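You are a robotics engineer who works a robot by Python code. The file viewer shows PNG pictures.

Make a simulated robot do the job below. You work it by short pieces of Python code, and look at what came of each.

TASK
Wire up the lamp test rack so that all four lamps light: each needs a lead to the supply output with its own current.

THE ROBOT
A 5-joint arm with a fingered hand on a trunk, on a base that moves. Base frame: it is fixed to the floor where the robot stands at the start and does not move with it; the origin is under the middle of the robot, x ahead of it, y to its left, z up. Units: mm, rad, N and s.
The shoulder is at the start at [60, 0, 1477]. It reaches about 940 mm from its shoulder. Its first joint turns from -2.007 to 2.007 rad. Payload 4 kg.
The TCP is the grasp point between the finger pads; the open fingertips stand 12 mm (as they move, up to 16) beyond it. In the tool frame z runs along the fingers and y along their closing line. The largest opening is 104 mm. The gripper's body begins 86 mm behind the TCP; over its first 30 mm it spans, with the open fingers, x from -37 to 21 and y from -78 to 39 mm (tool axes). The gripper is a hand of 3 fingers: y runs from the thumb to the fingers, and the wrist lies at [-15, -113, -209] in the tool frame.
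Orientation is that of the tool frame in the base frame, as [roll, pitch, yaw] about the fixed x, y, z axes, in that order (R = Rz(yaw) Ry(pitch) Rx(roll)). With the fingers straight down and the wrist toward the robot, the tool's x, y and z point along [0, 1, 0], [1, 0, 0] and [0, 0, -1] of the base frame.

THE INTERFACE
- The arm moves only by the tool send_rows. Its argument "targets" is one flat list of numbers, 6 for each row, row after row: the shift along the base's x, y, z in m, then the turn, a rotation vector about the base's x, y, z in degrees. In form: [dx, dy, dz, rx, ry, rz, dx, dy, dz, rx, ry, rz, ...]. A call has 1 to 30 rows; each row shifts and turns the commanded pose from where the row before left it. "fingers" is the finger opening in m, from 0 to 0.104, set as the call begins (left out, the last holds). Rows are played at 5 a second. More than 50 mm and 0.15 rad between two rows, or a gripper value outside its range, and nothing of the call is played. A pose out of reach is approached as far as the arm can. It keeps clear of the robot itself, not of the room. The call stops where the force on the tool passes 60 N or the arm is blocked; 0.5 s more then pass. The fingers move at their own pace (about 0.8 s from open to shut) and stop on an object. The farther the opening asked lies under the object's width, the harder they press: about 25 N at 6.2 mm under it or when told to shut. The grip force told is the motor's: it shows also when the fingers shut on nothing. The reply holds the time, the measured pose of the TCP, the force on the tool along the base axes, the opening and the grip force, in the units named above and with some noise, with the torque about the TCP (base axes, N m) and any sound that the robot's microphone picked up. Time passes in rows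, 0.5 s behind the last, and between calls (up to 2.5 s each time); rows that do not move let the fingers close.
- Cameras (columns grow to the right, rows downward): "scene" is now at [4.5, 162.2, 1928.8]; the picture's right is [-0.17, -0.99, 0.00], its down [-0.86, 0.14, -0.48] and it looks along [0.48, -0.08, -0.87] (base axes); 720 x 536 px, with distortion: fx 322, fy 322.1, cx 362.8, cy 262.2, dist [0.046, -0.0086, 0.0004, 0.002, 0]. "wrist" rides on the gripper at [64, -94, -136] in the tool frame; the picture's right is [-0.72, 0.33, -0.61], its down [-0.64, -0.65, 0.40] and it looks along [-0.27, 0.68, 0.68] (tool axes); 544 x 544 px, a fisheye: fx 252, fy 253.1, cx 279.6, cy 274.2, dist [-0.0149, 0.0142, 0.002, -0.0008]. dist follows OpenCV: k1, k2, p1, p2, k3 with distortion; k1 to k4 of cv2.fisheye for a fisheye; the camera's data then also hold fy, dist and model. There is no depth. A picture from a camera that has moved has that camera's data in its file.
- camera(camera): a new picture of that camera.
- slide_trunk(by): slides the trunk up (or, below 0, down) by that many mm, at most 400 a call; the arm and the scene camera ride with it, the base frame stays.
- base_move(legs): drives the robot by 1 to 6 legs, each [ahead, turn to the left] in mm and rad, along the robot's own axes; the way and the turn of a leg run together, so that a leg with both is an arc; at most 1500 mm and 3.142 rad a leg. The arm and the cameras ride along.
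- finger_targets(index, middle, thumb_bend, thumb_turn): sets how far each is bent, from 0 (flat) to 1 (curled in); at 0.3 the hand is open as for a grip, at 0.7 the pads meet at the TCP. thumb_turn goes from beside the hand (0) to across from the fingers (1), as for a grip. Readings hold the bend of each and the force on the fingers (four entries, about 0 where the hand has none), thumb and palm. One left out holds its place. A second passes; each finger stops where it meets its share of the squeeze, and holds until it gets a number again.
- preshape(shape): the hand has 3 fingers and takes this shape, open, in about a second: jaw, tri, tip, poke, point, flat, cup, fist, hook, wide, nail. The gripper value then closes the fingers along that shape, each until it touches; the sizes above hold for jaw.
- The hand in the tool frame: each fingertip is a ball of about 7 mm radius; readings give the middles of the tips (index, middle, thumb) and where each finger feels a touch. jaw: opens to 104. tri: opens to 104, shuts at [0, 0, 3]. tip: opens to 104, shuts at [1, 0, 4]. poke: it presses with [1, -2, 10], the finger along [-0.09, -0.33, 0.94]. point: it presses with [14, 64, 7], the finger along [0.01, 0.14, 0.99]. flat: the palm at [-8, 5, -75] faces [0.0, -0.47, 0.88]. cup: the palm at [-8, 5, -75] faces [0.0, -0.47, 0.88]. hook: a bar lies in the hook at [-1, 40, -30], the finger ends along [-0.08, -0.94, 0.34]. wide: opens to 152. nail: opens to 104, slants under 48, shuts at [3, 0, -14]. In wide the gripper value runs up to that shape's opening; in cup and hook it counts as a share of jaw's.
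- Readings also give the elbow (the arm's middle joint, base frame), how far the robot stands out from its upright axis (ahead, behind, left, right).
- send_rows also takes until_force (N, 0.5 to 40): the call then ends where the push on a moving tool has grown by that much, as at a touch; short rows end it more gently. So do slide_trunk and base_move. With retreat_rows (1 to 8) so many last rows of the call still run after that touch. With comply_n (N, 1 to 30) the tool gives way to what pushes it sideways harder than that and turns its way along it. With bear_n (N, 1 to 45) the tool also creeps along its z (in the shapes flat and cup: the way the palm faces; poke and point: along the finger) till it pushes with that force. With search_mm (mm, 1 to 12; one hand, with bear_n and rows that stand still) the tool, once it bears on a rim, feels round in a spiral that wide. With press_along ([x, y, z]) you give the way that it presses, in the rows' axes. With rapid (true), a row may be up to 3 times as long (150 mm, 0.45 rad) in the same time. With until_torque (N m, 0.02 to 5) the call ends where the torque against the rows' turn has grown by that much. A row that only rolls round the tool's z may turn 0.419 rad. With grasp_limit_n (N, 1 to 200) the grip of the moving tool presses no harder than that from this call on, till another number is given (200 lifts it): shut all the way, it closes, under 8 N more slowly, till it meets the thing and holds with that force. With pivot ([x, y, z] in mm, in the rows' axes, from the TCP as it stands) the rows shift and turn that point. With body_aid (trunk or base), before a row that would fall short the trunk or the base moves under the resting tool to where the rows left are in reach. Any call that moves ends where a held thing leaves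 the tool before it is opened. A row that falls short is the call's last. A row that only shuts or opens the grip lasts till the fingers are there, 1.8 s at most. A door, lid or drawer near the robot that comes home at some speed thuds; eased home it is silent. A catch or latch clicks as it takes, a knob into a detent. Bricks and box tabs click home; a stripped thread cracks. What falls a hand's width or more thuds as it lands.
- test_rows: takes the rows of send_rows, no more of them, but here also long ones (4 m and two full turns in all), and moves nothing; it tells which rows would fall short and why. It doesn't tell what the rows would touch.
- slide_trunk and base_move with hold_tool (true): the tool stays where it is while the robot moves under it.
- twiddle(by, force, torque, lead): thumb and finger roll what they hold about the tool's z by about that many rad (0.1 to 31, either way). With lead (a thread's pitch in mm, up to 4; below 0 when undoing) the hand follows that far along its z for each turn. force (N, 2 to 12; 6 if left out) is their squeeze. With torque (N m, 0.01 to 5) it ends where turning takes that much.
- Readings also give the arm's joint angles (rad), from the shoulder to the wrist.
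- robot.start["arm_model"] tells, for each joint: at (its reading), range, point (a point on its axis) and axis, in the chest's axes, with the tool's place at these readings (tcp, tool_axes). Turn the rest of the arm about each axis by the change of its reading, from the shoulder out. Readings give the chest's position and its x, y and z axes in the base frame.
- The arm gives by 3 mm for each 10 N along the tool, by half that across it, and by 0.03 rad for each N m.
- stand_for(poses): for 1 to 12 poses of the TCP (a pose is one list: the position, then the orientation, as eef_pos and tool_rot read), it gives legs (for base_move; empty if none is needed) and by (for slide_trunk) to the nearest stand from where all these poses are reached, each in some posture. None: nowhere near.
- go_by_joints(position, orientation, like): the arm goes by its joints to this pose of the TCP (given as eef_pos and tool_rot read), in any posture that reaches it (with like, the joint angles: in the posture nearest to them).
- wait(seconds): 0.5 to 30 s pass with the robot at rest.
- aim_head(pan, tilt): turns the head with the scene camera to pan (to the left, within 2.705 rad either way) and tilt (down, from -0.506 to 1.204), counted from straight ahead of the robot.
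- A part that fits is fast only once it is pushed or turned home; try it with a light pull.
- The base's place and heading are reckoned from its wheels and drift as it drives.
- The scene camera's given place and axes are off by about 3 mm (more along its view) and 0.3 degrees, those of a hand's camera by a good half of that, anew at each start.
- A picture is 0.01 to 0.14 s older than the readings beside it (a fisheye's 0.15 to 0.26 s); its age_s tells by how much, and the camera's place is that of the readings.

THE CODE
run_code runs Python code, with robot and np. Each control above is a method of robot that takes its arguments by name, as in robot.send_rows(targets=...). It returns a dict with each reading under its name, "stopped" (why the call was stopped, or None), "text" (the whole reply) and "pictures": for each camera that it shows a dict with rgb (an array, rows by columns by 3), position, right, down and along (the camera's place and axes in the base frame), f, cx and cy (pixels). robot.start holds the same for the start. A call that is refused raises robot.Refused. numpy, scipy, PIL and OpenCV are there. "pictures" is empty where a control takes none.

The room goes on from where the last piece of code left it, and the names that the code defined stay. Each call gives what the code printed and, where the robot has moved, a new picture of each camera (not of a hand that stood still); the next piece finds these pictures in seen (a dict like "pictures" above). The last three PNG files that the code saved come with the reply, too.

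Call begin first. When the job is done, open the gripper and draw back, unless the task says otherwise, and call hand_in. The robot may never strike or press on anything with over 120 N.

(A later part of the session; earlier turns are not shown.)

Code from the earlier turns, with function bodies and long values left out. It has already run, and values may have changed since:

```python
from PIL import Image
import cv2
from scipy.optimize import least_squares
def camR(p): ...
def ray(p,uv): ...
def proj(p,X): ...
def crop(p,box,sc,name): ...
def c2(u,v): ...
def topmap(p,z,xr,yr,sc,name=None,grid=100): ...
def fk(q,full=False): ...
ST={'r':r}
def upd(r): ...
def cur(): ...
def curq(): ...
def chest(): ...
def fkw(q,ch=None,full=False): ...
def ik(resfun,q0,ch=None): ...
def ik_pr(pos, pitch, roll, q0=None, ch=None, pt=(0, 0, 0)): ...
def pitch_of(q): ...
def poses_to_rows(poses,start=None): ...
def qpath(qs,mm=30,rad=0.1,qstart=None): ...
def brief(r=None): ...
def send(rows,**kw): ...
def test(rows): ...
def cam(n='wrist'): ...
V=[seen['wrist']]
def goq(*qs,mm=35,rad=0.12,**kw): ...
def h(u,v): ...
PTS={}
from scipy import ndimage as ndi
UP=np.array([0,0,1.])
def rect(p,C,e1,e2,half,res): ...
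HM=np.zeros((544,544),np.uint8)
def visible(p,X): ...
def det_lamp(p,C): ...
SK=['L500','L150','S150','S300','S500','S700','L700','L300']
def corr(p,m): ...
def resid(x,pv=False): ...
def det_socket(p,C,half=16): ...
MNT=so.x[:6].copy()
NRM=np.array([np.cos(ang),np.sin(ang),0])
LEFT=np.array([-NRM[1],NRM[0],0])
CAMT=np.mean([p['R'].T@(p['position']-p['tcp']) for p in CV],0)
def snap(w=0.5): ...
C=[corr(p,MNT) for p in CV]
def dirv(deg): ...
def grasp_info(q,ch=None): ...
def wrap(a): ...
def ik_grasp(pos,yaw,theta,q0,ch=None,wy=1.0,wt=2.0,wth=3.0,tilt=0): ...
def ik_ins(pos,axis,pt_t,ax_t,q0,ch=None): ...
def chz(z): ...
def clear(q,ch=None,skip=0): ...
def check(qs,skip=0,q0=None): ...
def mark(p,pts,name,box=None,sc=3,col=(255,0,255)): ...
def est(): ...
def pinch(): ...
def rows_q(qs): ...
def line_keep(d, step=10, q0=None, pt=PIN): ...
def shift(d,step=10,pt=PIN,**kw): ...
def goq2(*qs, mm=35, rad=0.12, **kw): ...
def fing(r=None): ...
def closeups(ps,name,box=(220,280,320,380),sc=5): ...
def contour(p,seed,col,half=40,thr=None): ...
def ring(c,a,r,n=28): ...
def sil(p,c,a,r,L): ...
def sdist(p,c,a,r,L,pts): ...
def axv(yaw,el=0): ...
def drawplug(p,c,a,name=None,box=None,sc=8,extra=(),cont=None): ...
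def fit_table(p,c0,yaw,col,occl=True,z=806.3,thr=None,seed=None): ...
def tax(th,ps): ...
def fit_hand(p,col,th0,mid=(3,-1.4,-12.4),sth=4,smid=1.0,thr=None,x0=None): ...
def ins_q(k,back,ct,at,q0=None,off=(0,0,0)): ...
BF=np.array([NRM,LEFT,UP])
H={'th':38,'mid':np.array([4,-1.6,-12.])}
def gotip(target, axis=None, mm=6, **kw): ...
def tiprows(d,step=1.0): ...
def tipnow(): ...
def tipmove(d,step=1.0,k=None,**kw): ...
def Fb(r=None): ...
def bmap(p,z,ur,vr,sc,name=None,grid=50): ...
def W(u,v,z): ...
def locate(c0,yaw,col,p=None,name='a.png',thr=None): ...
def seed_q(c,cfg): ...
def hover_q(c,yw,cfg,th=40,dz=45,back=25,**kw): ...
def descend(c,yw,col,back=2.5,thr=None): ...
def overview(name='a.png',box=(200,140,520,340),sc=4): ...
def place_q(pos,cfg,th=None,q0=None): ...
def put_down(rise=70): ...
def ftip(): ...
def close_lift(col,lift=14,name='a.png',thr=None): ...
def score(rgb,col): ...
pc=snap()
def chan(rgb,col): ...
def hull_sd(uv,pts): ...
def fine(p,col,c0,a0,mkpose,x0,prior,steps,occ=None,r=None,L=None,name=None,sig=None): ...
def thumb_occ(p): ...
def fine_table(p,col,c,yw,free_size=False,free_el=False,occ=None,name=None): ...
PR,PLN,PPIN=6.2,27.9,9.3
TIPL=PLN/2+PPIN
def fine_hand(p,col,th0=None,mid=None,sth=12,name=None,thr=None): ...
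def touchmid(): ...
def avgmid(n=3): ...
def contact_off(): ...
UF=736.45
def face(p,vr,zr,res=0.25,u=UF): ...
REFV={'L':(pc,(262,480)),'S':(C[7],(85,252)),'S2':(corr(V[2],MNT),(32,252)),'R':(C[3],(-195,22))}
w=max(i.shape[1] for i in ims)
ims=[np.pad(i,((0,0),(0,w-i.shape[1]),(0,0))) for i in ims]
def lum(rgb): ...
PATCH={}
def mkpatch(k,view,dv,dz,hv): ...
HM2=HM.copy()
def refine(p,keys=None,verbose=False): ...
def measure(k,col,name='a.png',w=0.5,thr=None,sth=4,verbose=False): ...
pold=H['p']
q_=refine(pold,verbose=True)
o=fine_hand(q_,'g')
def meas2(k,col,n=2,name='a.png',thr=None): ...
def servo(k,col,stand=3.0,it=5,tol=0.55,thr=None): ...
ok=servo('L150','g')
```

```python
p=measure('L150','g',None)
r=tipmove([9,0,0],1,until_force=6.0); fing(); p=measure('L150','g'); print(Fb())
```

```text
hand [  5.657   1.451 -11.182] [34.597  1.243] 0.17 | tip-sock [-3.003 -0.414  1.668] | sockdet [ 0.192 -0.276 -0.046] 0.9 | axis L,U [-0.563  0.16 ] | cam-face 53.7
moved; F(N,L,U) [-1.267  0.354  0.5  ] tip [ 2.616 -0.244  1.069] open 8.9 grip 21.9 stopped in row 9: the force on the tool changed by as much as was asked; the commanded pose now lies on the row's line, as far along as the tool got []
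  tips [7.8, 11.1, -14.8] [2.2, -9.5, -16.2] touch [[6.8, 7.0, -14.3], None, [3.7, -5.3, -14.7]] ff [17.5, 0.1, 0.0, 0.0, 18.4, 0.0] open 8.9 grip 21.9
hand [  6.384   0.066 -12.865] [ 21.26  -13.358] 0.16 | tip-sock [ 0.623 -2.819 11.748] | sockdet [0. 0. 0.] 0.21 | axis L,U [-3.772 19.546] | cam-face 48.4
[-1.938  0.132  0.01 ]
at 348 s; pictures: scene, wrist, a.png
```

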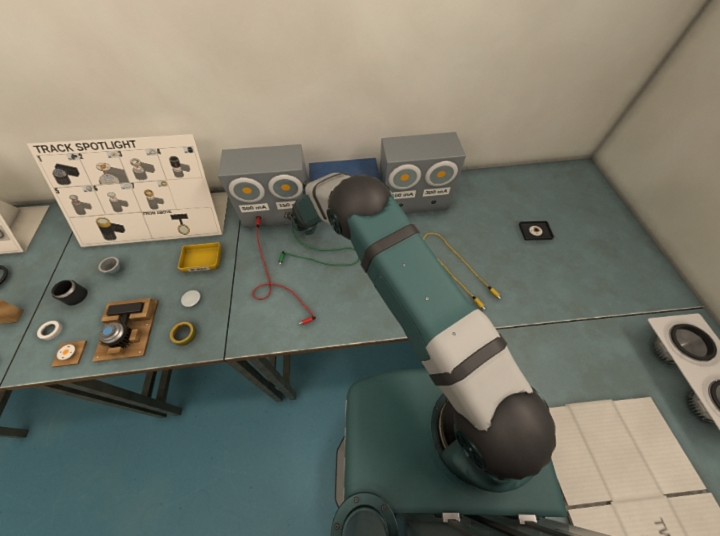

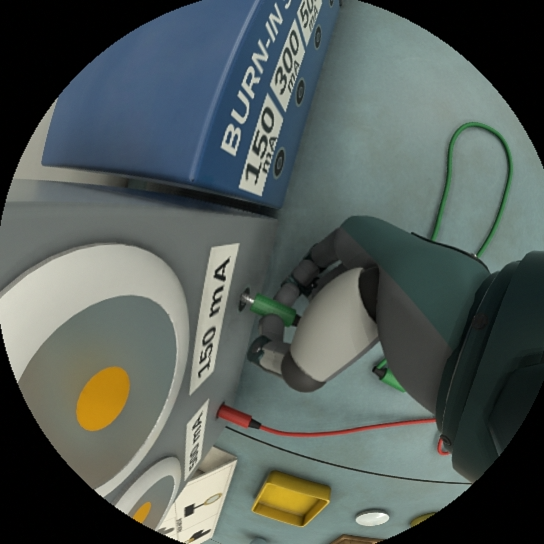

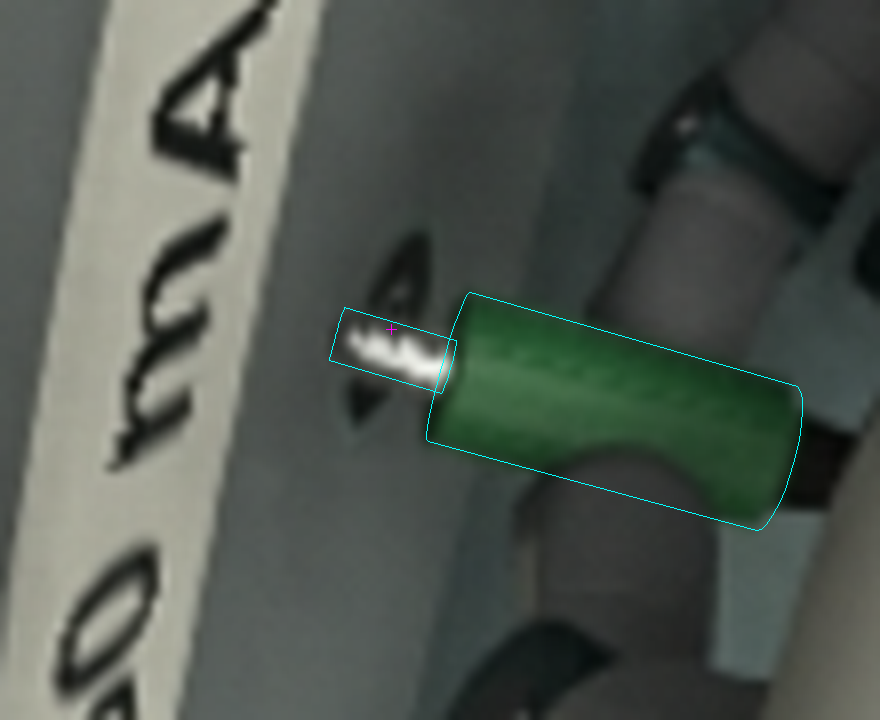

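```python
H['at']=tax(np.radians(35),np.radians(1)); H['ct']=np.array([5.6,1.6,-11])
r=tipmove([-25,0,3],4); fing(); print(avgmid())
def fine_hand(p,col,th0=None,mid=None,sth=12,name=None,thr=None,smid=0.15):
    th0=H['th'] if th0 is None else th0; mid=H['mid'] if mid is None else np.array(mid,float)
    ct,at,an,cont=fit_hand(p,col,th0,mid=mid,thr=thr,smid=0.3)
    mk=lambda x:(p['tcp']+p['R']@x[:3],p['R']@tax(x[3],x[4]),PR*x[5],PLN*x[5])
    ray_=(mid-CAMT)/np.linalg.norm(mid-CAMT)
    def pri(x):
        a=tax(x[3],x[4]); d=mid-x[:3]; d=d-a*(d@a); return np.r_[(d@ray_)/smid,(np.degrees(x[3])-th0)/sth,(x[5]-1)/0.05]
    x=np.r_[ct,np.radians(an),1.0]
    for it in range(2):
        c0,a0,_,_=mk(x); x,e=fine(p,col,c0,a0,mk,x[:6],pri,[.25,.25,.25,.03,.03,.008],thumb_occ(p),name=name)
    H['scale']=x[5]
    return x[:3],tax(x[3],x[4]),np.degrees(x[3:5]),e
p=measure('L150','g',sth=15); print(H['scale'])
q_=refine(pold); o=fine_hand(q_,'g',mid=(2.9,1.4,-14.4)); print('3rd touch:',BF@(q_['tcp']+q_['R']@(o[0]+o[1]*TIPL)-PTS['L150']),o[2],H['scale'])
for P,md in zip(ps_red if 'ps_red' in dir() else [],[]): pass
```

```text
moved; F(N,L,U) [ 0.159  0.484 -0.9  ] tip [-22.055   1.077   4.513] open 8.8 grip 9.9  []
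  tips [3.2, 11.7, -14.1] [5.7, -11.1, -15.5] touch [[3.6, 6.4, -13.4], None, [4.9, -4.3, -14.9]] ff [8.4, 0.0, 0.0, 0.0, 8.4, 0.1] open 8.8 grip 9.9
[  4.117   1.117 -14.5  ]
hand [  6.688   1.066 -12.622] [31.293  6.338] 0.16 | tip-sock [-21.884  -3.98    4.158] | sockdet [ 0.118 -0.145 -0.005] 0.94 | axis L,U [-5.824 -2.552] | cam-face 72.0
0.9802415075191079
3rd touch: [ 0.797 -1.337 -0.908] [35.504  3.028] 0.9850171364705516
at 352 s; pictures: scene, wrist, a.png
```

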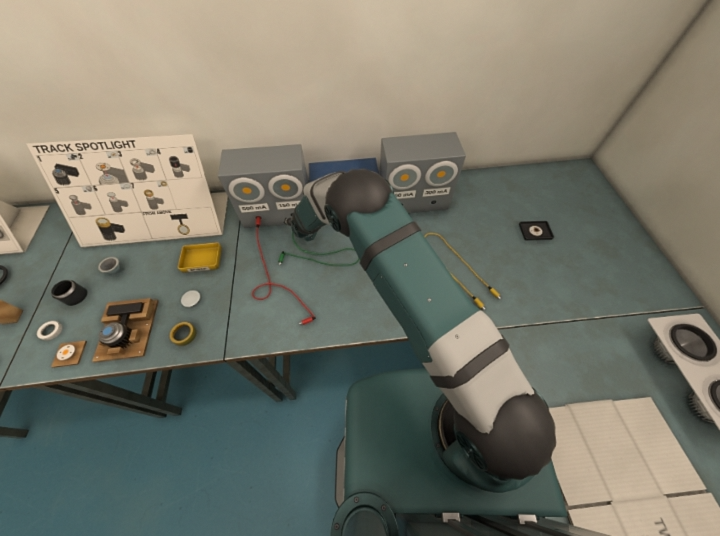

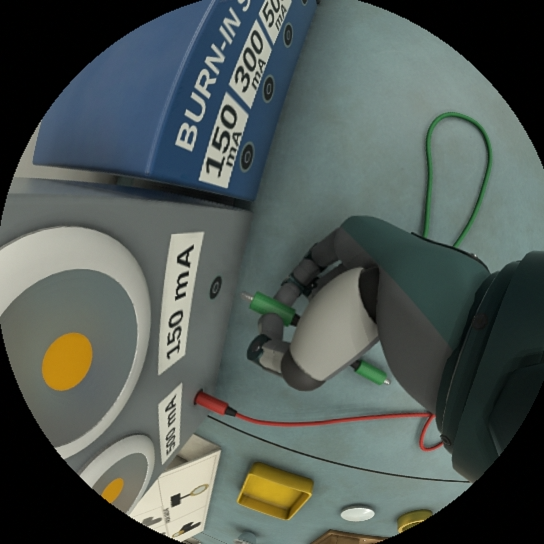

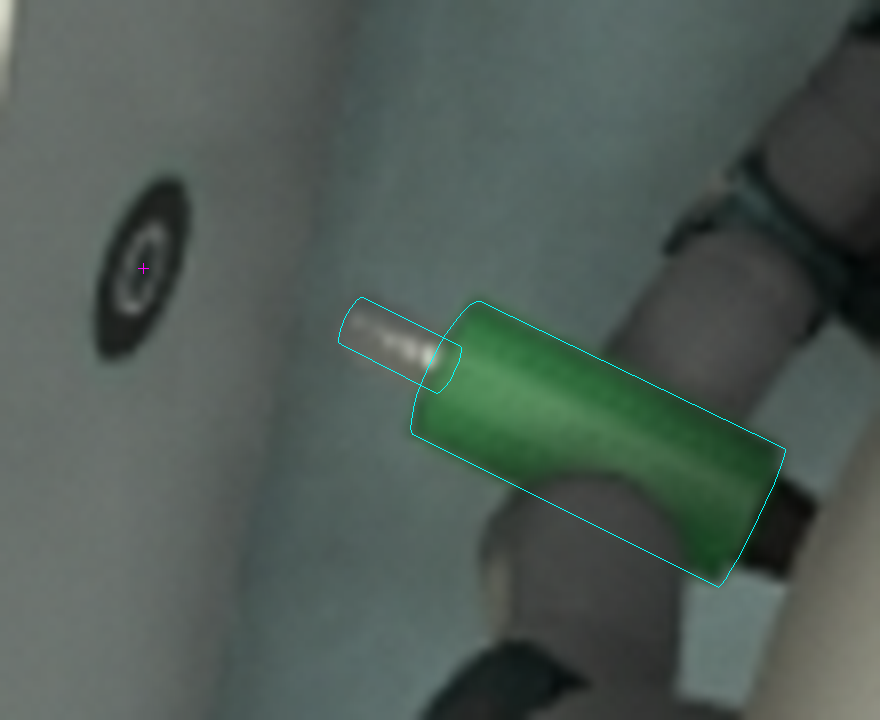

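```python
PR,PLN,PPIN=6.1,27.45,9.1; TIPL=PLN/2+PPIN
def wr(d):
    ra=BF@(H['tip']-H['p']['position']); ra=ra[1:]/np.linalg.norm(ra[1:]); w=np.array([-ra[1],ra[0]])
    return d[1:]@w,d[1:]@ra,w,ra
def servo(k,col,stand=3.0,it=5,thr=None,bias=0.0):
    for i in range(it):
        d=meas2(k,col,thr=thr); ang=np.degrees(np.arccos(np.clip(H['a']@NRM/np.linalg.norm(H['a']),-1,1)))
        H['th']=0.5*(H['th']+H['an'][0]); _,_,w,ra=wr(d); d[1:]-=bias*ra; ew,er,_,_=wr(d); print('   w %.2f ray %.2f ang %.1f'%(ew,er,ang))
        if abs(ew)<0.45 and abs(er)<0.9 and ang<3 and abs(d[0]+stand)<1.5: print('aligned'); return True
        tgt=H['sock']-NRM*stand+BF.T@np.r_[0,bias*ra]
        gotip(H['tip']+(tgt-H['tip'])*(1.0 if np.linalg.norm(tgt-H['tip'])>4 else 0.7),axis=None if ang>2 else H['a'],mm=5)
    return False
H['th']=31.5
r=gotip(H['sock']-NRM*8,mm=6); avgmid()
ok=servo('L150','g',it=6)
if ok:
    r=tipmove([8,0,0],0.7,until_force=2.0); fing(); p=measure('L150','g'); print(Fb(),contact_off())
```

```text
clear [(10, '2'), (24, '5')]
hand [  6.323   1.029 -12.838] [33.249  5.443] 0.16 | tip-sock [-9.046  1.027  0.981] | sockdet [ 0.102 -0.153 -0.016] 0.95 | axis L,U [ 2.038 -0.376] | cam-face 58.7
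hand [  6.313   0.996 -12.856] [32.988  5.548] 0.18 | tip-sock [-9.077  0.942  1.032] | sockdet [ 0.102 -0.153 -0.016] 0.95 | axis L,U [ 1.766 -0.311] | cam-face 58.8
   w 1.27 ray -0.60 ang 1.9
clear [(11, '2'), (17, '5')]
hand [  6.303   1.01  -12.838] [33.235  5.628] 0.16 | tip-sock [-2.966  0.779 -0.384] | sockdet [ 0.164 -0.077  0.029] 0.92 | axis L,U [ 1.852 -0.504] | cam-face 52.7
hand [  6.322   1.025 -12.858] [32.78   5.418] 0.15 | tip-sock [-3.008  0.667 -0.178] | sockdet [ 0.164 -0.078  0.029] 0.92 | axis L,U [ 1.603 -0.067] | cam-face 52.8
   w 0.58 ray 0.51 ang 1.8
clear [(10, '2'), (18, '5')]
hand [  6.072   0.813 -12.85 ] [33.666  4.788] 0.19 | tip-sock [-3.289  0.555 -0.29 ] | sockdet [ 0.164 -0.075  0.029] 0.92 | axis L,U [ 2.671 -0.023] | cam-face 52.9
hand [  5.575   0.542 -12.976] [35.268  2.208] 0.18 | tip-sock [-3.82   2.009  0.322] | sockdet [ 0.095 -0.149 -0.022] 0.93 | axis L,U [5.465 1.152] | cam-face 52.9
   w 1.20 ray 0.44 ang 4.1
clear [(8, '2'), (15, '5')]
hand [  5.541   0.464 -12.994] [35.137  1.289] 0.16 | tip-sock [-3.361  0.529  1.058] | sockdet [ 0.099 -0.139 -0.021] 0.89 | axis L,U [1.811 1.362] | cam-face 54.5
hand [  5.973   0.116 -13.409] [24.953 -6.366] 0.15 | tip-sock [-3.891 -1.54   6.386] | sockdet [ 0.099 -0.139 -0.021] 0.9 | axis L,U [-2.592 13.292] | cam-face 54.5
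   w 0.96 ray -3.63 ang 7.3
clear [(14, '2'), (6, '16')]
hand [  5.822   0.119 -13.432] [25.366 -5.931] 0.18 | tip-sock [-3.689 -0.816  3.212] | sockdet [ 0.179 -0.24  -0.039] 0.91 | axis L,U [-1.821  5.568] | cam-face 35.2
hand [  6.048   0.644 -12.668] [34.802  3.27 ] 0.19 | tip-sock [-3.124  0.163 -2.683] | sockdet [ 0.179 -0.24  -0.039] 0.89 | axis L,U [ 0.319 -7.403] | cam-face 35.1
   w -0.23 ray -0.35 ang 1.2
aligned
moved; F(N,L,U) [-1.926  0.735 -0.5  ] tip [-0.153  0.502  0.798] open 9.2 grip 13.3 stopped in row 7: the force on the tool changed by as much as was asked; the commanded pose now lies on the row's line, as far along as the tool got []
  tips [3.9, 11.2, -14.7] [3.5, -10.8, -14.7] touch [[3.2, 7.0, -14.7], None, [2.9, -6.0, -15.7]] ff [10.9, 0.0, 0.0, 0.1, 10.5, 0.0] open 9.2 grip 13.3
hand [  5.887   0.765 -12.842] [35.587  3.882] 0.21 | tip-sock [-0.38   0.04  -2.793] | sockdet [ 0.165 -0.239 -0.044] 0.88 | axis L,U [ 0.54  -8.296] | cam-face 32.3
[-1.283 -0.45  -0.29 ] [ 0.     0.649 -4.676]
at 365 s; pictures: scene, wrist, a.png
```

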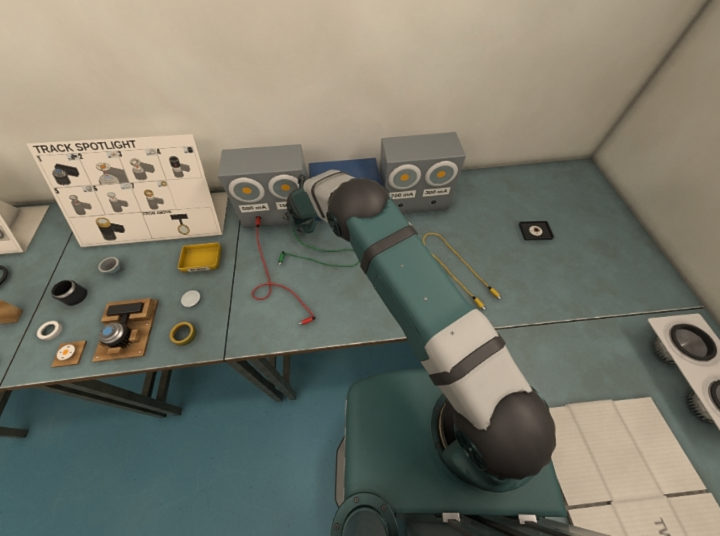

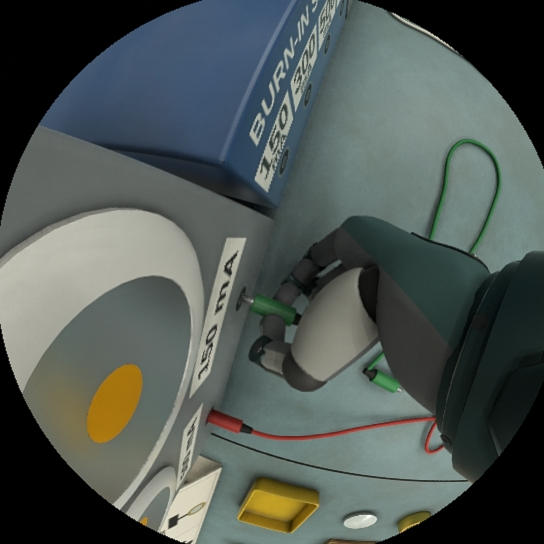

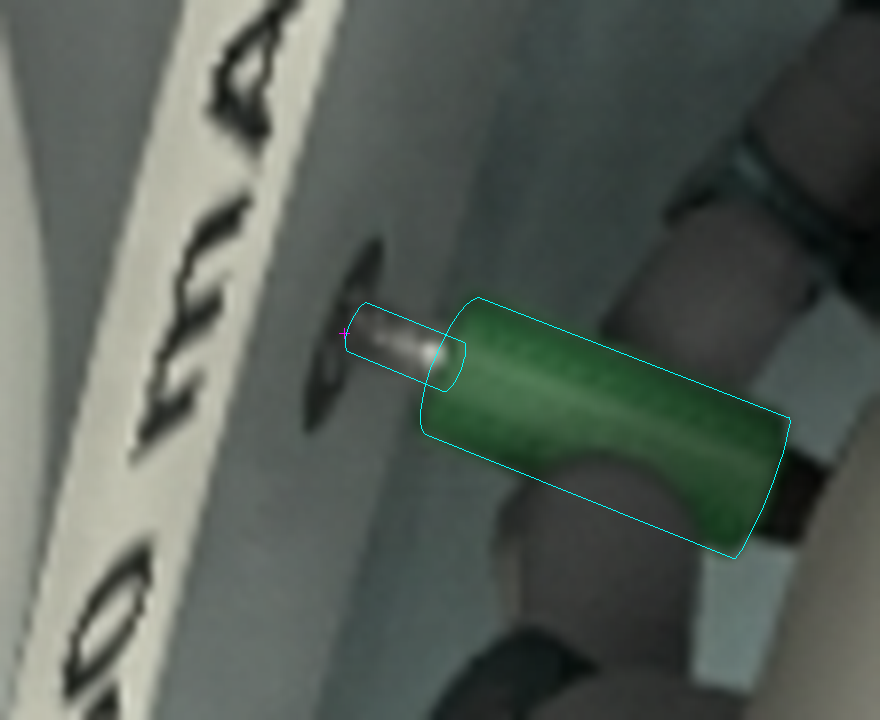

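```python
def fine_hand(p,col,th0=None,mid=None,sth=12,name=None,thr=None,smid=0.15,dotmin=0.06):
    th0=H['th'] if th0 is None else th0; mid=H['mid'] if mid is None else np.array(mid,float)
    ct,at,an,cont=fit_hand(p,col,max(th0,38),mid=mid,thr=thr,smid=0.3,sth=1.5)
    mk=lambda x:(p['tcp']+p['R']@x[:3],p['R']@tax(x[3],x[4]),PR*x[5],PLN*x[5])
    ray_=(mid-CAMT)/np.linalg.norm(mid-CAMT)
    def pri(x):
        a=tax(x[3],x[4]); d=mid-x[:3]; d=d-a*(d@a); return np.r_[(d@ray_)/smid,(np.degrees(x[3])-th0)/sth,(x[5]-1)/0.05,min(0,a@ray_-dotmin)/0.005]
    x=np.r_[ct,np.radians(an),1.0]
    for it in range(2):
        c0,a0,_,_=mk(x); x,e=fine(p,col,c0,a0,mk,x[:6],pri,[.25,.25,.25,.03,.03,.008],thumb_occ(p),name=name)
    H['scale']=x[5]; H['dot']=tax(x[3],x[4])@ray_
    return x[:3],tax(x[3],x[4]),np.degrees(x[3:5]),e
H['th']=35
r=tipmove([-5,0,0],2); avgmid(); print(H['mid'])
ok=servo('L150','g',it=5)
if ok:
    r=tipmove([8,0,0],0.7,until_force=2.0); fing(); p=measure('L150','g'); print(Fb(),contact_off())
```

```text
moved; F(N,L,U) [-0.171 -0.584 -0.5  ] tip [-4.019  1.247 -1.944] open 9.3 grip 9.7  []
[  4.217   0.8   -14.333]
hand [  6.134   0.668 -12.775] [34.968  3.095] 0.18 | tip-sock [-3.719  0.366 -2.099] | sockdet [ 0.164 -0.015  0.033] 0.89 | axis L,U [ 0.569 -7.385] | cam-face 35.7
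hand [  6.128   0.64  -12.744] [34.941  3.083] 0.19 | tip-sock [-3.709  0.396 -2.09 ] | sockdet [ 0.164 -0.015  0.033] 0.89 | axis L,U [ 0.552 -7.362] | cam-face 35.7
   w -0.29 ray 2.11 ang 7.4
clear [(8, '2'), (15, '5')]
hand [  6.218   0.661 -12.708] [34.947  2.952] 0.16 | tip-sock [-4.218  0.689 -0.645] | sockdet [ 0.103 -0.139 -0.018] 0.93 | axis L,U [0.162 0.168] | cam-face 57.0
hand [  6.202   0.672 -12.715] [35.229  2.998] 0.16 | tip-sock [-4.212  0.751 -0.799] | sockdet [ 0.103 -0.139 -0.018] 0.93 | axis L,U [ 0.377 -0.033] | cam-face 56.9
   w 0.39 ray 0.94 ang 0.3
clear [(7, '2'), (16, '5')]
hand [  6.234   0.663 -12.655] [35.542  3.209] 0.15 | tip-sock [-3.27  -0.053 -1.197] | sockdet [ 0.102 -0.137 -0.019] 0.92 | axis L,U [ 0.499 -0.404] | cam-face 56.0
hand [  6.253   0.666 -12.692] [35.079  2.713] 0.16 | tip-sock [-3.277 -0.13  -0.884] | sockdet [ 0.102 -0.137 -0.019] 0.92 | axis L,U [0.371 0.264] | cam-face 56.0
   w -0.48 ray 0.93 ang 0.4
clear [(7, '2'), (15, '5')]
hand [  6.213   0.672 -12.743] [34.906  2.768] 0.17 | tip-sock [-3.316 -0.009 -0.072] | sockdet [ 0.101 -0.138 -0.019] 0.9 | axis L,U [0.203 0.281] | cam-face 55.9
hand [  6.216   0.695 -12.725] [35.31   2.842] 0.16 | tip-sock [-3.303  0.109 -0.231] | sockdet [ 0.101 -0.138 -0.019] 0.9 | axis L,U [0.505 0.003] | cam-face 55.9
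   w -0.01 ray 0.16 ang 0.4
aligned
moved; F(N,L,U) [-1.215 -0.055  0.   ] tip [0.226 0.901 0.479] open 9.5 grip 13.5 stopped in row 9: the force on the tool changed by as much as was asked; the commanded pose now lies on the row's line, as far along as the tool got []
  tips [3.1, 11.6, -14.5] [3.1, -10.7, -16.7] touch [[3.4, 6.8, -15.0], None, [3.7, -6.2, -13.9]] ff [10.8, 0.1, 0.1, 0.1, 11.2, 0.1] open 9.5 grip 13.5
hand [  5.921   0.654 -12.907] [34.85   3.578] 0.16 | tip-sock [ 0.451 -0.126 -0.004] | sockdet [0. 0. 0.] 0.71 | axis L,U [-0.308 -0.275] | cam-face 52.2
[-1.622  0.336  0.   ] [-0.    -0.655  1.276]
at 376 s; pictures: scene, wrist, a.png
```

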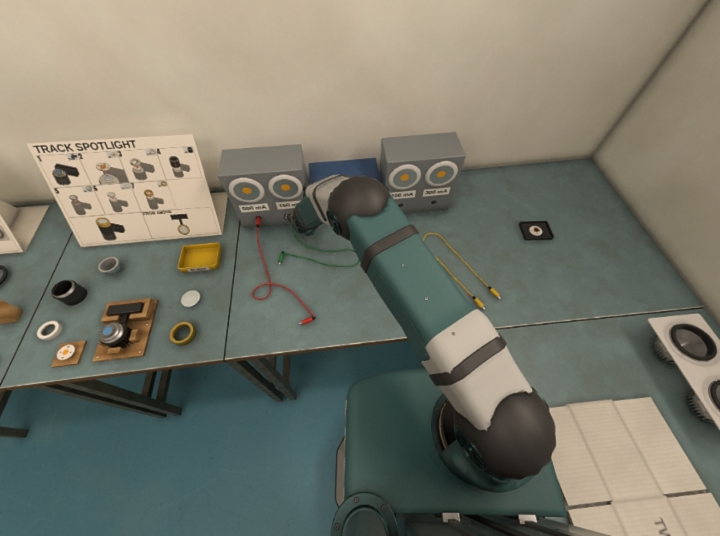

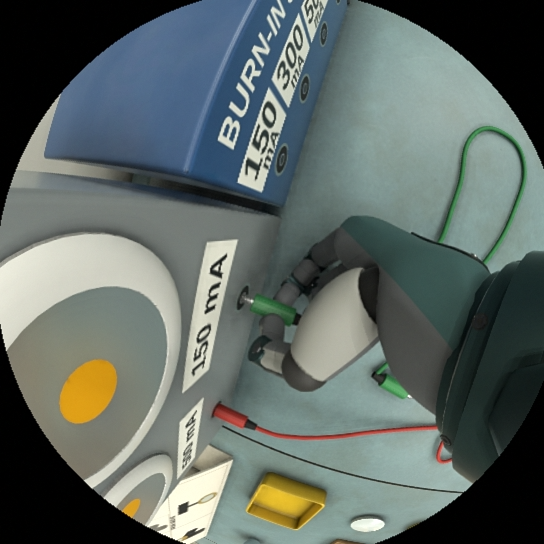

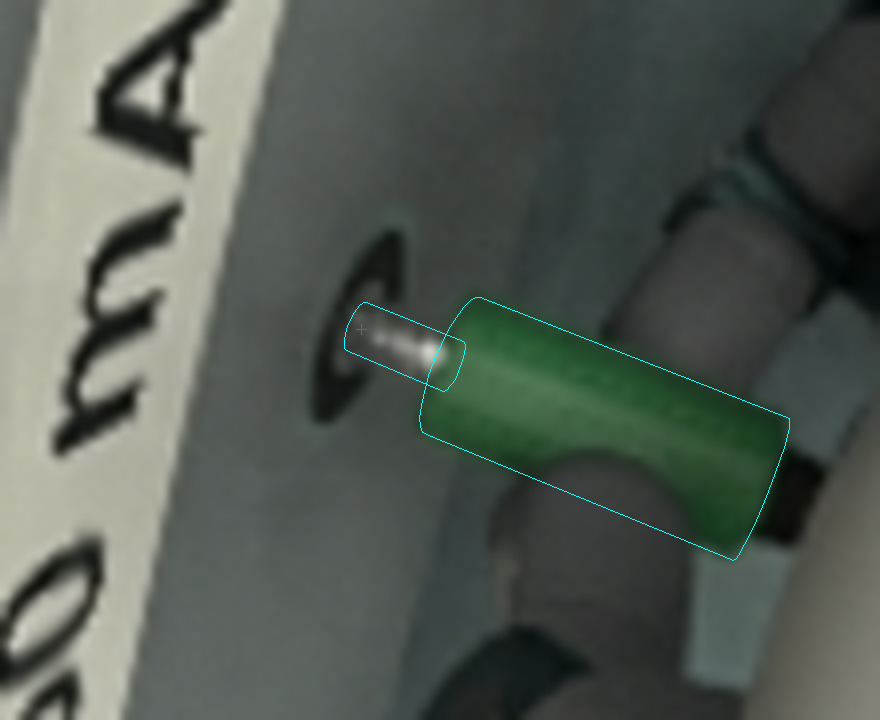

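```python
ps=[p]
def push(k,col,n=3,step=2.0,fmax=16):
    for i in range(n):
        ct0,at0_=H['ct'].copy(),H['at'].copy()
        r=tipmove([step,0,0],1.0); heard='heard' in r['text']
        p=measure(k,col); ps.append(p); F=Fb(); print('   F',F,'tips',ST['r']['fingertips'][0],ST['r']['fingertips'][2])
        e=BF@(H['tip']-PTS[k]); H['ct'],H['at']=ct0,at0_
        if heard: return 'snap'
        if abs(e[1])>2.5 or abs(e[2])>4 or -F[0]>fmax: return 'off'
    return 'going'
print(push('L150','g',2,1.8)); closeups(ps,'b.png',box=(230,275,310,345),sc=6)
```

```text
moved; F(N,L,U) [-4.071  0.489  0.2  ] tip [ 0.383 -0.785  0.746] open 9.3 grip 21.7  []
hand [  5.286   1.01  -13.737] [34.545  3.265] 0.19 | tip-sock [ 0.666 -2.541  1.065] | sockdet [0. 0. 0.] 0.45 | axis L,U [-0.472  0.162] | cam-face 51.1
   F [-3.839  0.572  0.28 ] tips [2.8, 11.3, -15.4] [3.7, -10.3, -16.0]
off
at 378 s; pictures: scene, wrist, a.png, b.png
```

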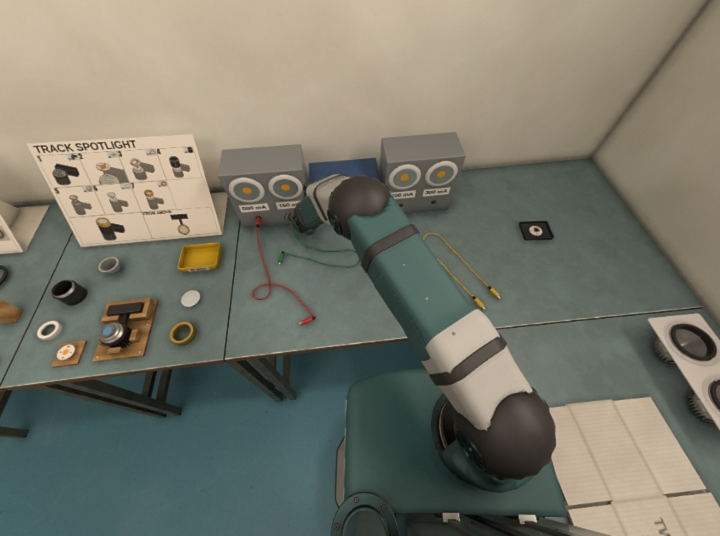

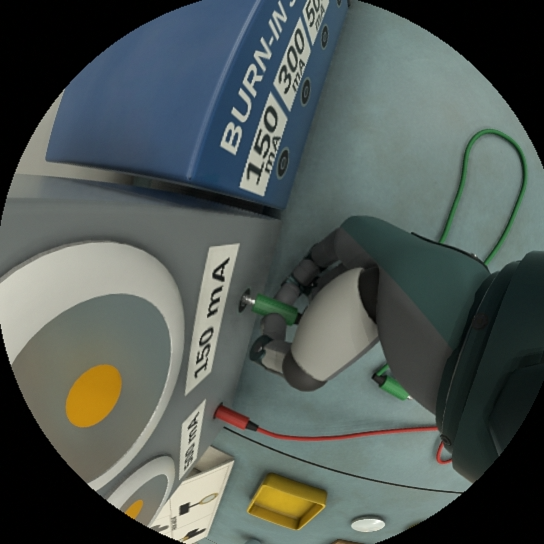

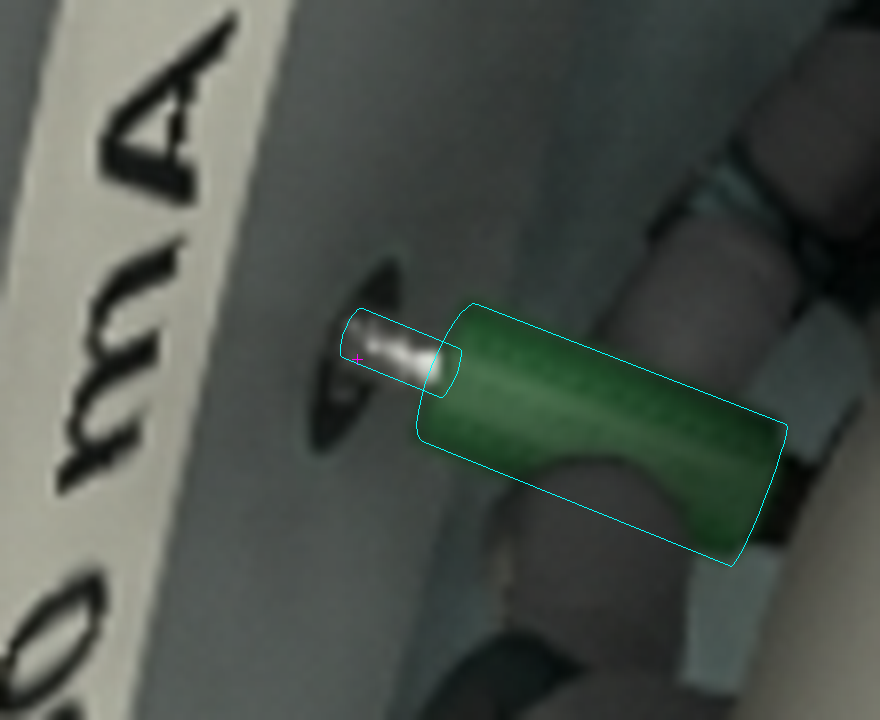

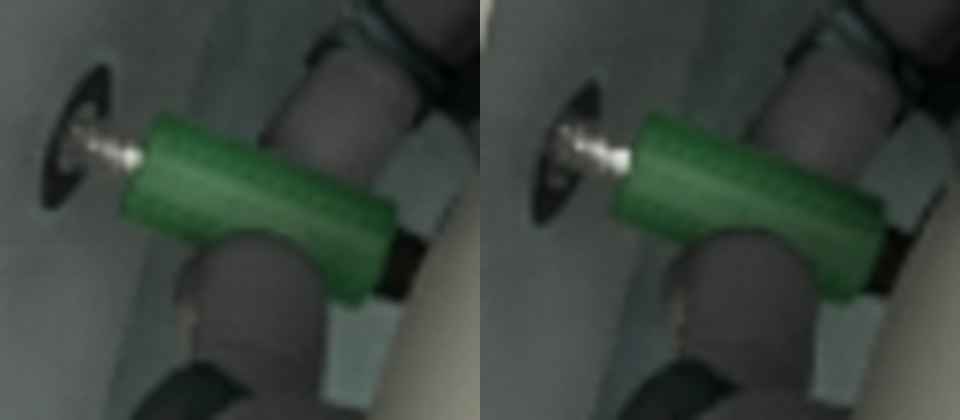

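```python
r=tipmove([-6,0,0],2); avgmid(); print(H['mid'])
ok=servo('L150','g',it=6,bias=2.0)
if ok:
    r=tipmove([8,0,0],0.7,until_force=2.0); fing(); p=measure('L150','g'); print(Fb(),contact_off())
```

```text
moved; F(N,L,U) [-0.183 -0.683 -0.4  ] tip [-2.641  0.723 -0.632] open 9.0 grip 10.0  []
[  3.667   1.067 -14.467]
hand [  6.421   1.054 -12.33 ] [33.885  5.658] 0.16 | tip-sock [-2.199 -1.022 -0.976] | sockdet [ 0.129 -0.355 -0.099] 0.9 | axis L,U [-2.193 -1.617] | cam-face 55.2
hand [  6.41    1.036 -12.337] [33.783  5.638] 0.15 | tip-sock [-2.21  -1.053 -0.942] | sockdet [ 0.129 -0.355 -0.099] 0.9 | axis L,U [-2.27  -1.548] | cam-face 55.2
   w -1.32 ray -1.50 ang 2.7
clear [(7, '2'), (18, '5')]
hand [  5.72    0.692 -12.585] [34.659  3.57 ] 0.17 | tip-sock [-3.516  0.18  -0.062] | sockdet [ 0.104 -0.14  -0.017] 0.91 | axis L,U [1.94  1.444] | cam-face 57.7
hand [  5.697   0.714 -12.671] [34.324  3.165] 0.18 | tip-sock [-3.569  0.115  0.176] | sockdet [ 0.104 -0.14  -0.017] 0.91 | axis L,U [1.866 1.96 ] | cam-face 57.7
   w 0.16 ray -2.00 ang 2.6
clear [(6, '2'), (15, '5')]
hand [  5.682   0.65  -12.638] [34.089  2.755] 0.15 | tip-sock [-2.834  0.973 -1.193] | sockdet [ 0.1  -0.14 -0.02] 0.91 | axis L,U [0.073 0.753] | cam-face 54.5
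hand [  5.698   0.704 -12.647] [34.471  2.913] 0.15 | tip-sock [-2.826  1.022 -1.386] | sockdet [ 0.1  -0.14 -0.02] 0.91 | axis L,U [0.311 0.42 ] | cam-face 54.5
   w 0.43 ray -0.43 ang 0.6
aligned
moved; F(N,L,U) [-0.794  0.095  0.   ] tip [ 0.862  3.827 -2.032] open 9.5 grip 11.9 stopped in row 9: the force on the tool changed by as much as was asked; the commanded pose now lies on the row's line, as far along as the tool got []
  tips [3.5, 12.0, -13.8] [3.3, -11.6, -16.2] touch [[3.3, 7.3, -15.9], None, [3.7, -6.1, -15.3]] ff [10.2, 0.0, 0.0, 0.0, 10.2, 0.0] open 9.5 grip 11.9
hand [  5.247   0.595 -12.9  ] [35.083  2.155] 0.16 | tip-sock [ 0.356  2.917 -1.769] | sockdet [ 0.189 -0.281 -0.047] 0.8 | axis L,U [1.198 0.726] | cam-face 50.8
[-1.238  0.008 -0.65 ] [-0.     2.487 -0.732]
at 388 s; pictures: scene, wrist, a.png
```

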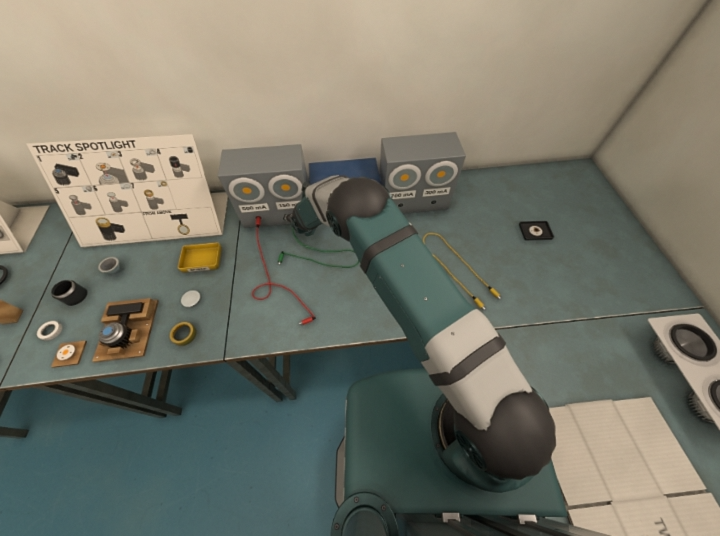

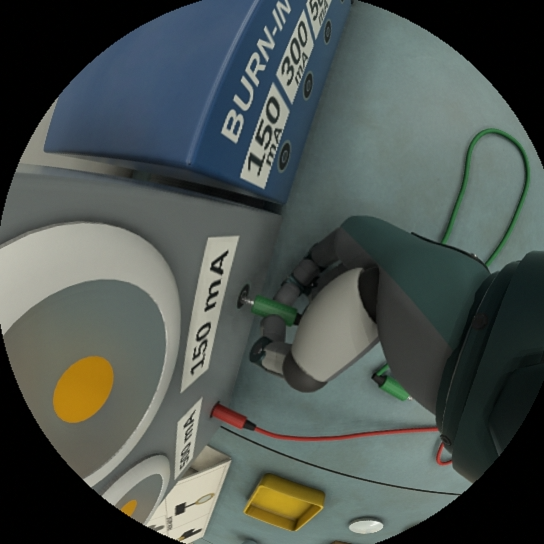

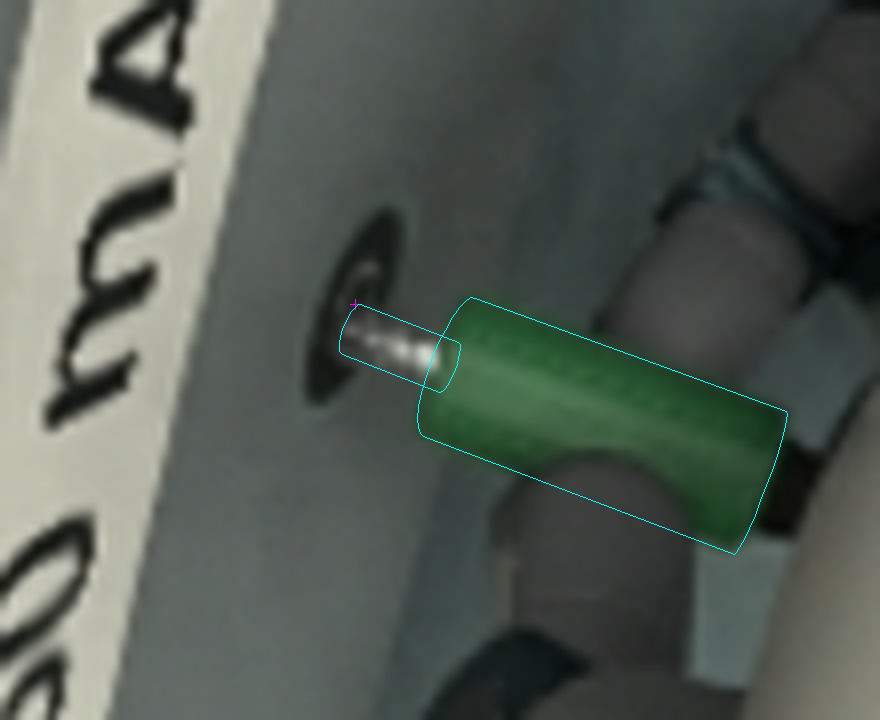

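```python
def slide(k,col,n=4,bias=1.5,gain=0.8,name='a.png'):
    for i in range(n):
        d=BF@(H['tip']-H['sock']); _,_,w,ra=wr(d); e=bias*ra-d[1:]; F=Fb()
        if d[0]>1.5: print('in'); return True
        mv=e*gain; nm=np.linalg.norm(mv)
        if nm>1.5: mv*=1.5/nm
        dn=np.clip((1.8+F[0])*0.5,-0.8,0.8)
        r=tipmove([dn,mv[0],mv[1]],0.5); p=measure(k,col,name); ps.append(p); d=BF@(H['tip']-H['sock']); print('    F',Fb(),'w,ray',np.array(wr(d)[:2]))
    return d[0]>1.5
ps=[]; slide('L150','g',3); closeups(ps,'b.png',box=(230,275,310,345),sc=6)
```

```text
moved; F(N,L,U) [-1.239 -0.254 -0.5  ] tip [ 0.029  2.429 -0.823] open 9.6 grip 9.6  []
hand [  5.41    0.543 -12.727] [35.786  0.874] 0.16 | tip-sock [ 0.261  2.63  -0.899] | sockdet [ 0.189 -0.279 -0.047] 0.86 | axis L,U [2.481 1.452] | cam-face 51.2
    F [-0.226  0.47  -0.49 ] w,ray [2.078 1.845]
moved; F(N,L,U) [-1.14  -0.266  0.2  ] tip [ 0.458  1.387 -1.234] open 9.6 grip 10.0  []
hand [  4.943   0.442 -12.968] [36.901 -0.186] 0.17 | tip-sock [ 0.345  0.945 -1.609] | sockdet [ 0.189 -0.27  -0.048] 0.84 | axis L,U [3.925 1.748] | cam-face 50.6
    F [-2.274  0.354 -0.77 ] w,ray [0.246 1.85 ]
moved; F(N,L,U) [-2.597  1.017  0.   ] tip [-0.106  1.14  -1.879] open 9.3 grip 22.4  []
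hand [  5.259   0.862 -13.106] [36.334  0.05 ] 0.14 | tip-sock [ 0.364  0.29  -1.59 ] | sockdet [ 0.123 -0.351 -0.105] 0.86 | axis L,U [3.331 1.87 ] | cam-face 50.9
    F [-2.083  0.432 -0.41 ] w,ray [-0.344  1.579]
at 392 s; pictures: scene, wrist, a.png, b.png
```

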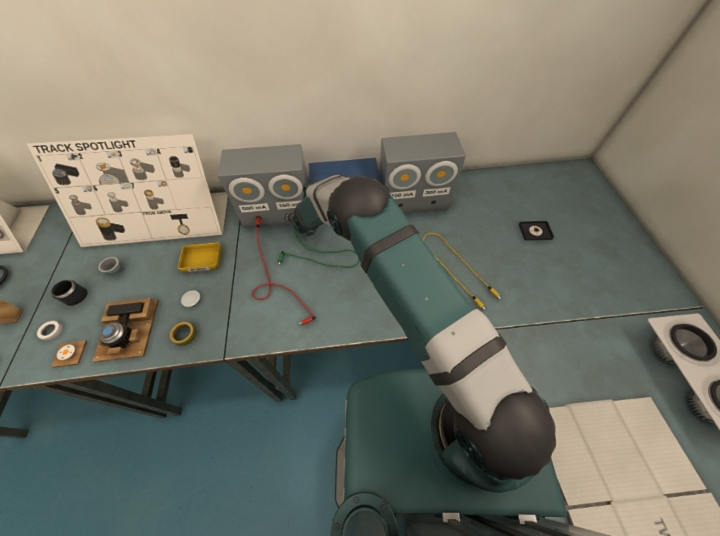

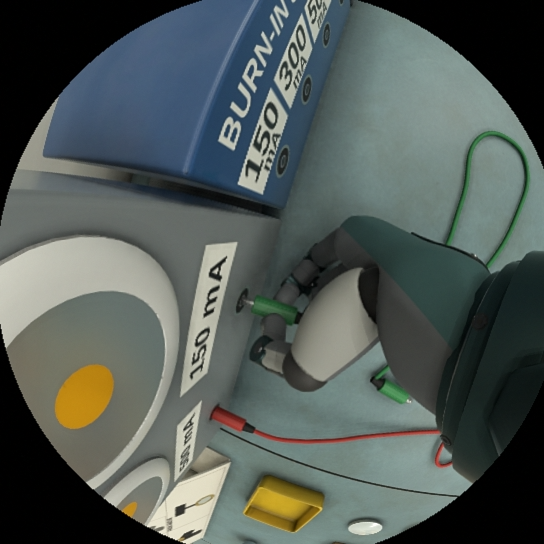

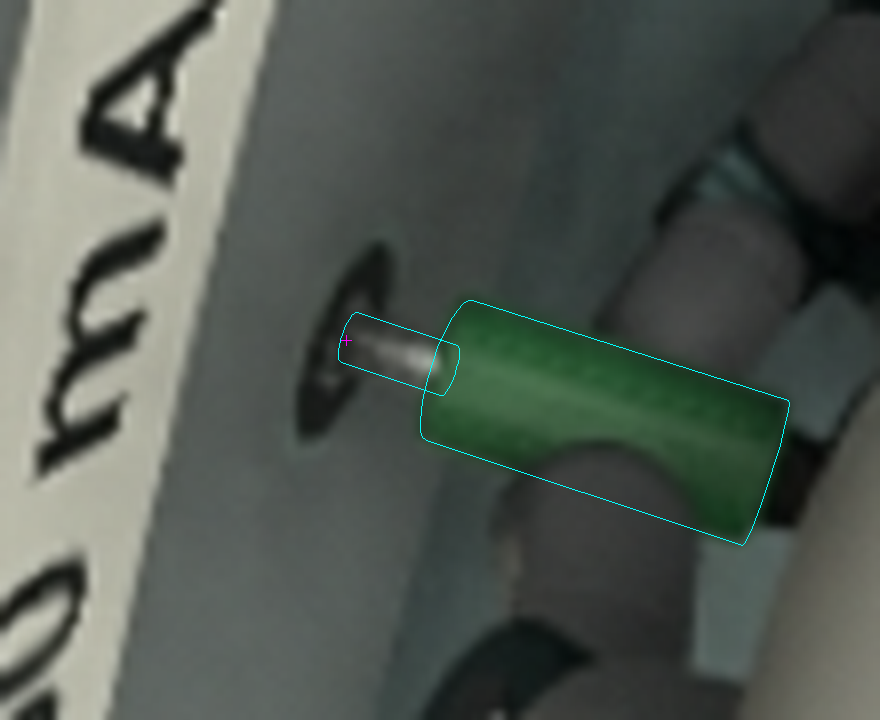

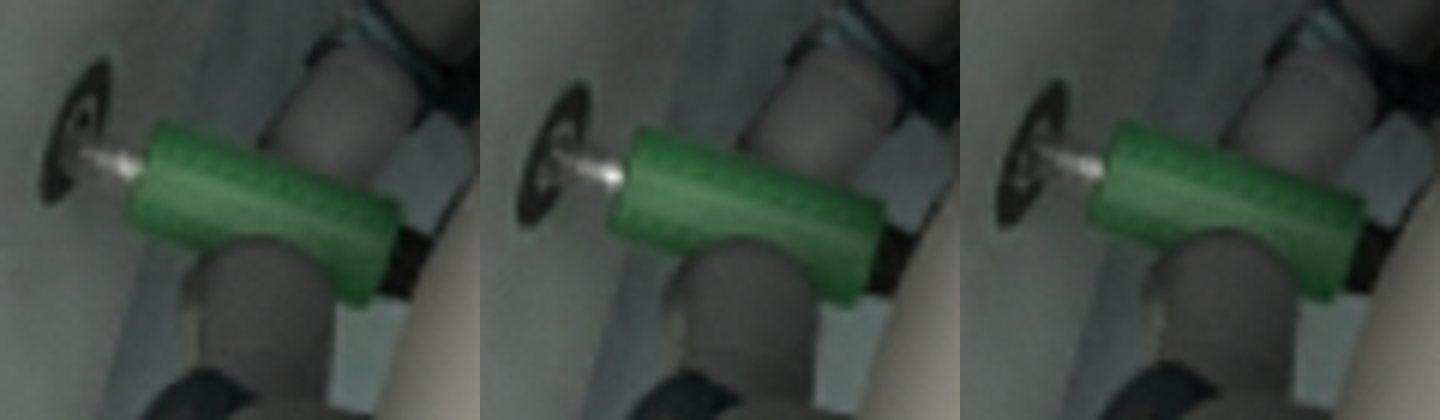

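```python
ps=[]
for i in range(3):
    r=tipmove([1.2,0,0],0.6); p=measure('L150','g'); ps.append(p); d=BF@(H['tip']-H['sock']); print('    F',Fb(),'w,ray',np.array(wr(d)[:2]),ST['r']['fingertips'][0])
    if d[0]>1.5 or abs(wr(d)[0])>1.3 or Fb()[0]<-6: break
closeups(ps,'b.png',box=(230,275,310,345),sc=6)
```

```text
moved; F(N,L,U) [-3.554  1.434 -0.8  ] tip [ 0.571  0.832 -1.843] open 9.1 grip 22.1  []
hand [  5.038   0.902 -13.242] [37.684  0.754] 0.17 | tip-sock [ 0.342  0.514 -2.627] | sockdet [ 0.189 -0.269 -0.048] 0.85 | axis L,U [4.088 0.546] | cam-face 50.6
    F [-3.52   1.299  0.05 ] w,ray [-0.536  2.623] [3.4, 11.3, -15.0]
moved; F(N,L,U) [-4.626  2.57  -1.   ] tip [ 0.464  0.888 -2.177] open 9.1 grip 22.0  []
hand [  4.809   0.833 -13.349] [38.405  0.065] 0.16 | tip-sock [ 0.364  0.333 -2.264] | sockdet [ 0.188 -0.268 -0.049] 0.86 | axis L,U [5.047 0.7  ] | cam-face 50.2
    F [-5.784  1.32  -0.83 ] w,ray [-0.567  2.217] [3.4, 11.3, -15.0]
moved; F(N,L,U) [-6.978  1.443 -0.3  ] tip [ 0.709  1.449 -2.847] open 9.2 grip 21.7  []
hand [  4.581   0.719 -13.474] [37.749 -0.348] 0.18 | tip-sock [ 0.413  0.312 -2.47 ] | sockdet [ 0.187 -0.267 -0.049] 0.85 | axis L,U [4.713 1.421] | cam-face 50.0
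    F [-6.577  1.425 -0.62 ] w,ray [-0.668  2.398] [3.4, 11.3, -15.0]
at 396 s; pictures: scene, wrist, a.png, b.png
```

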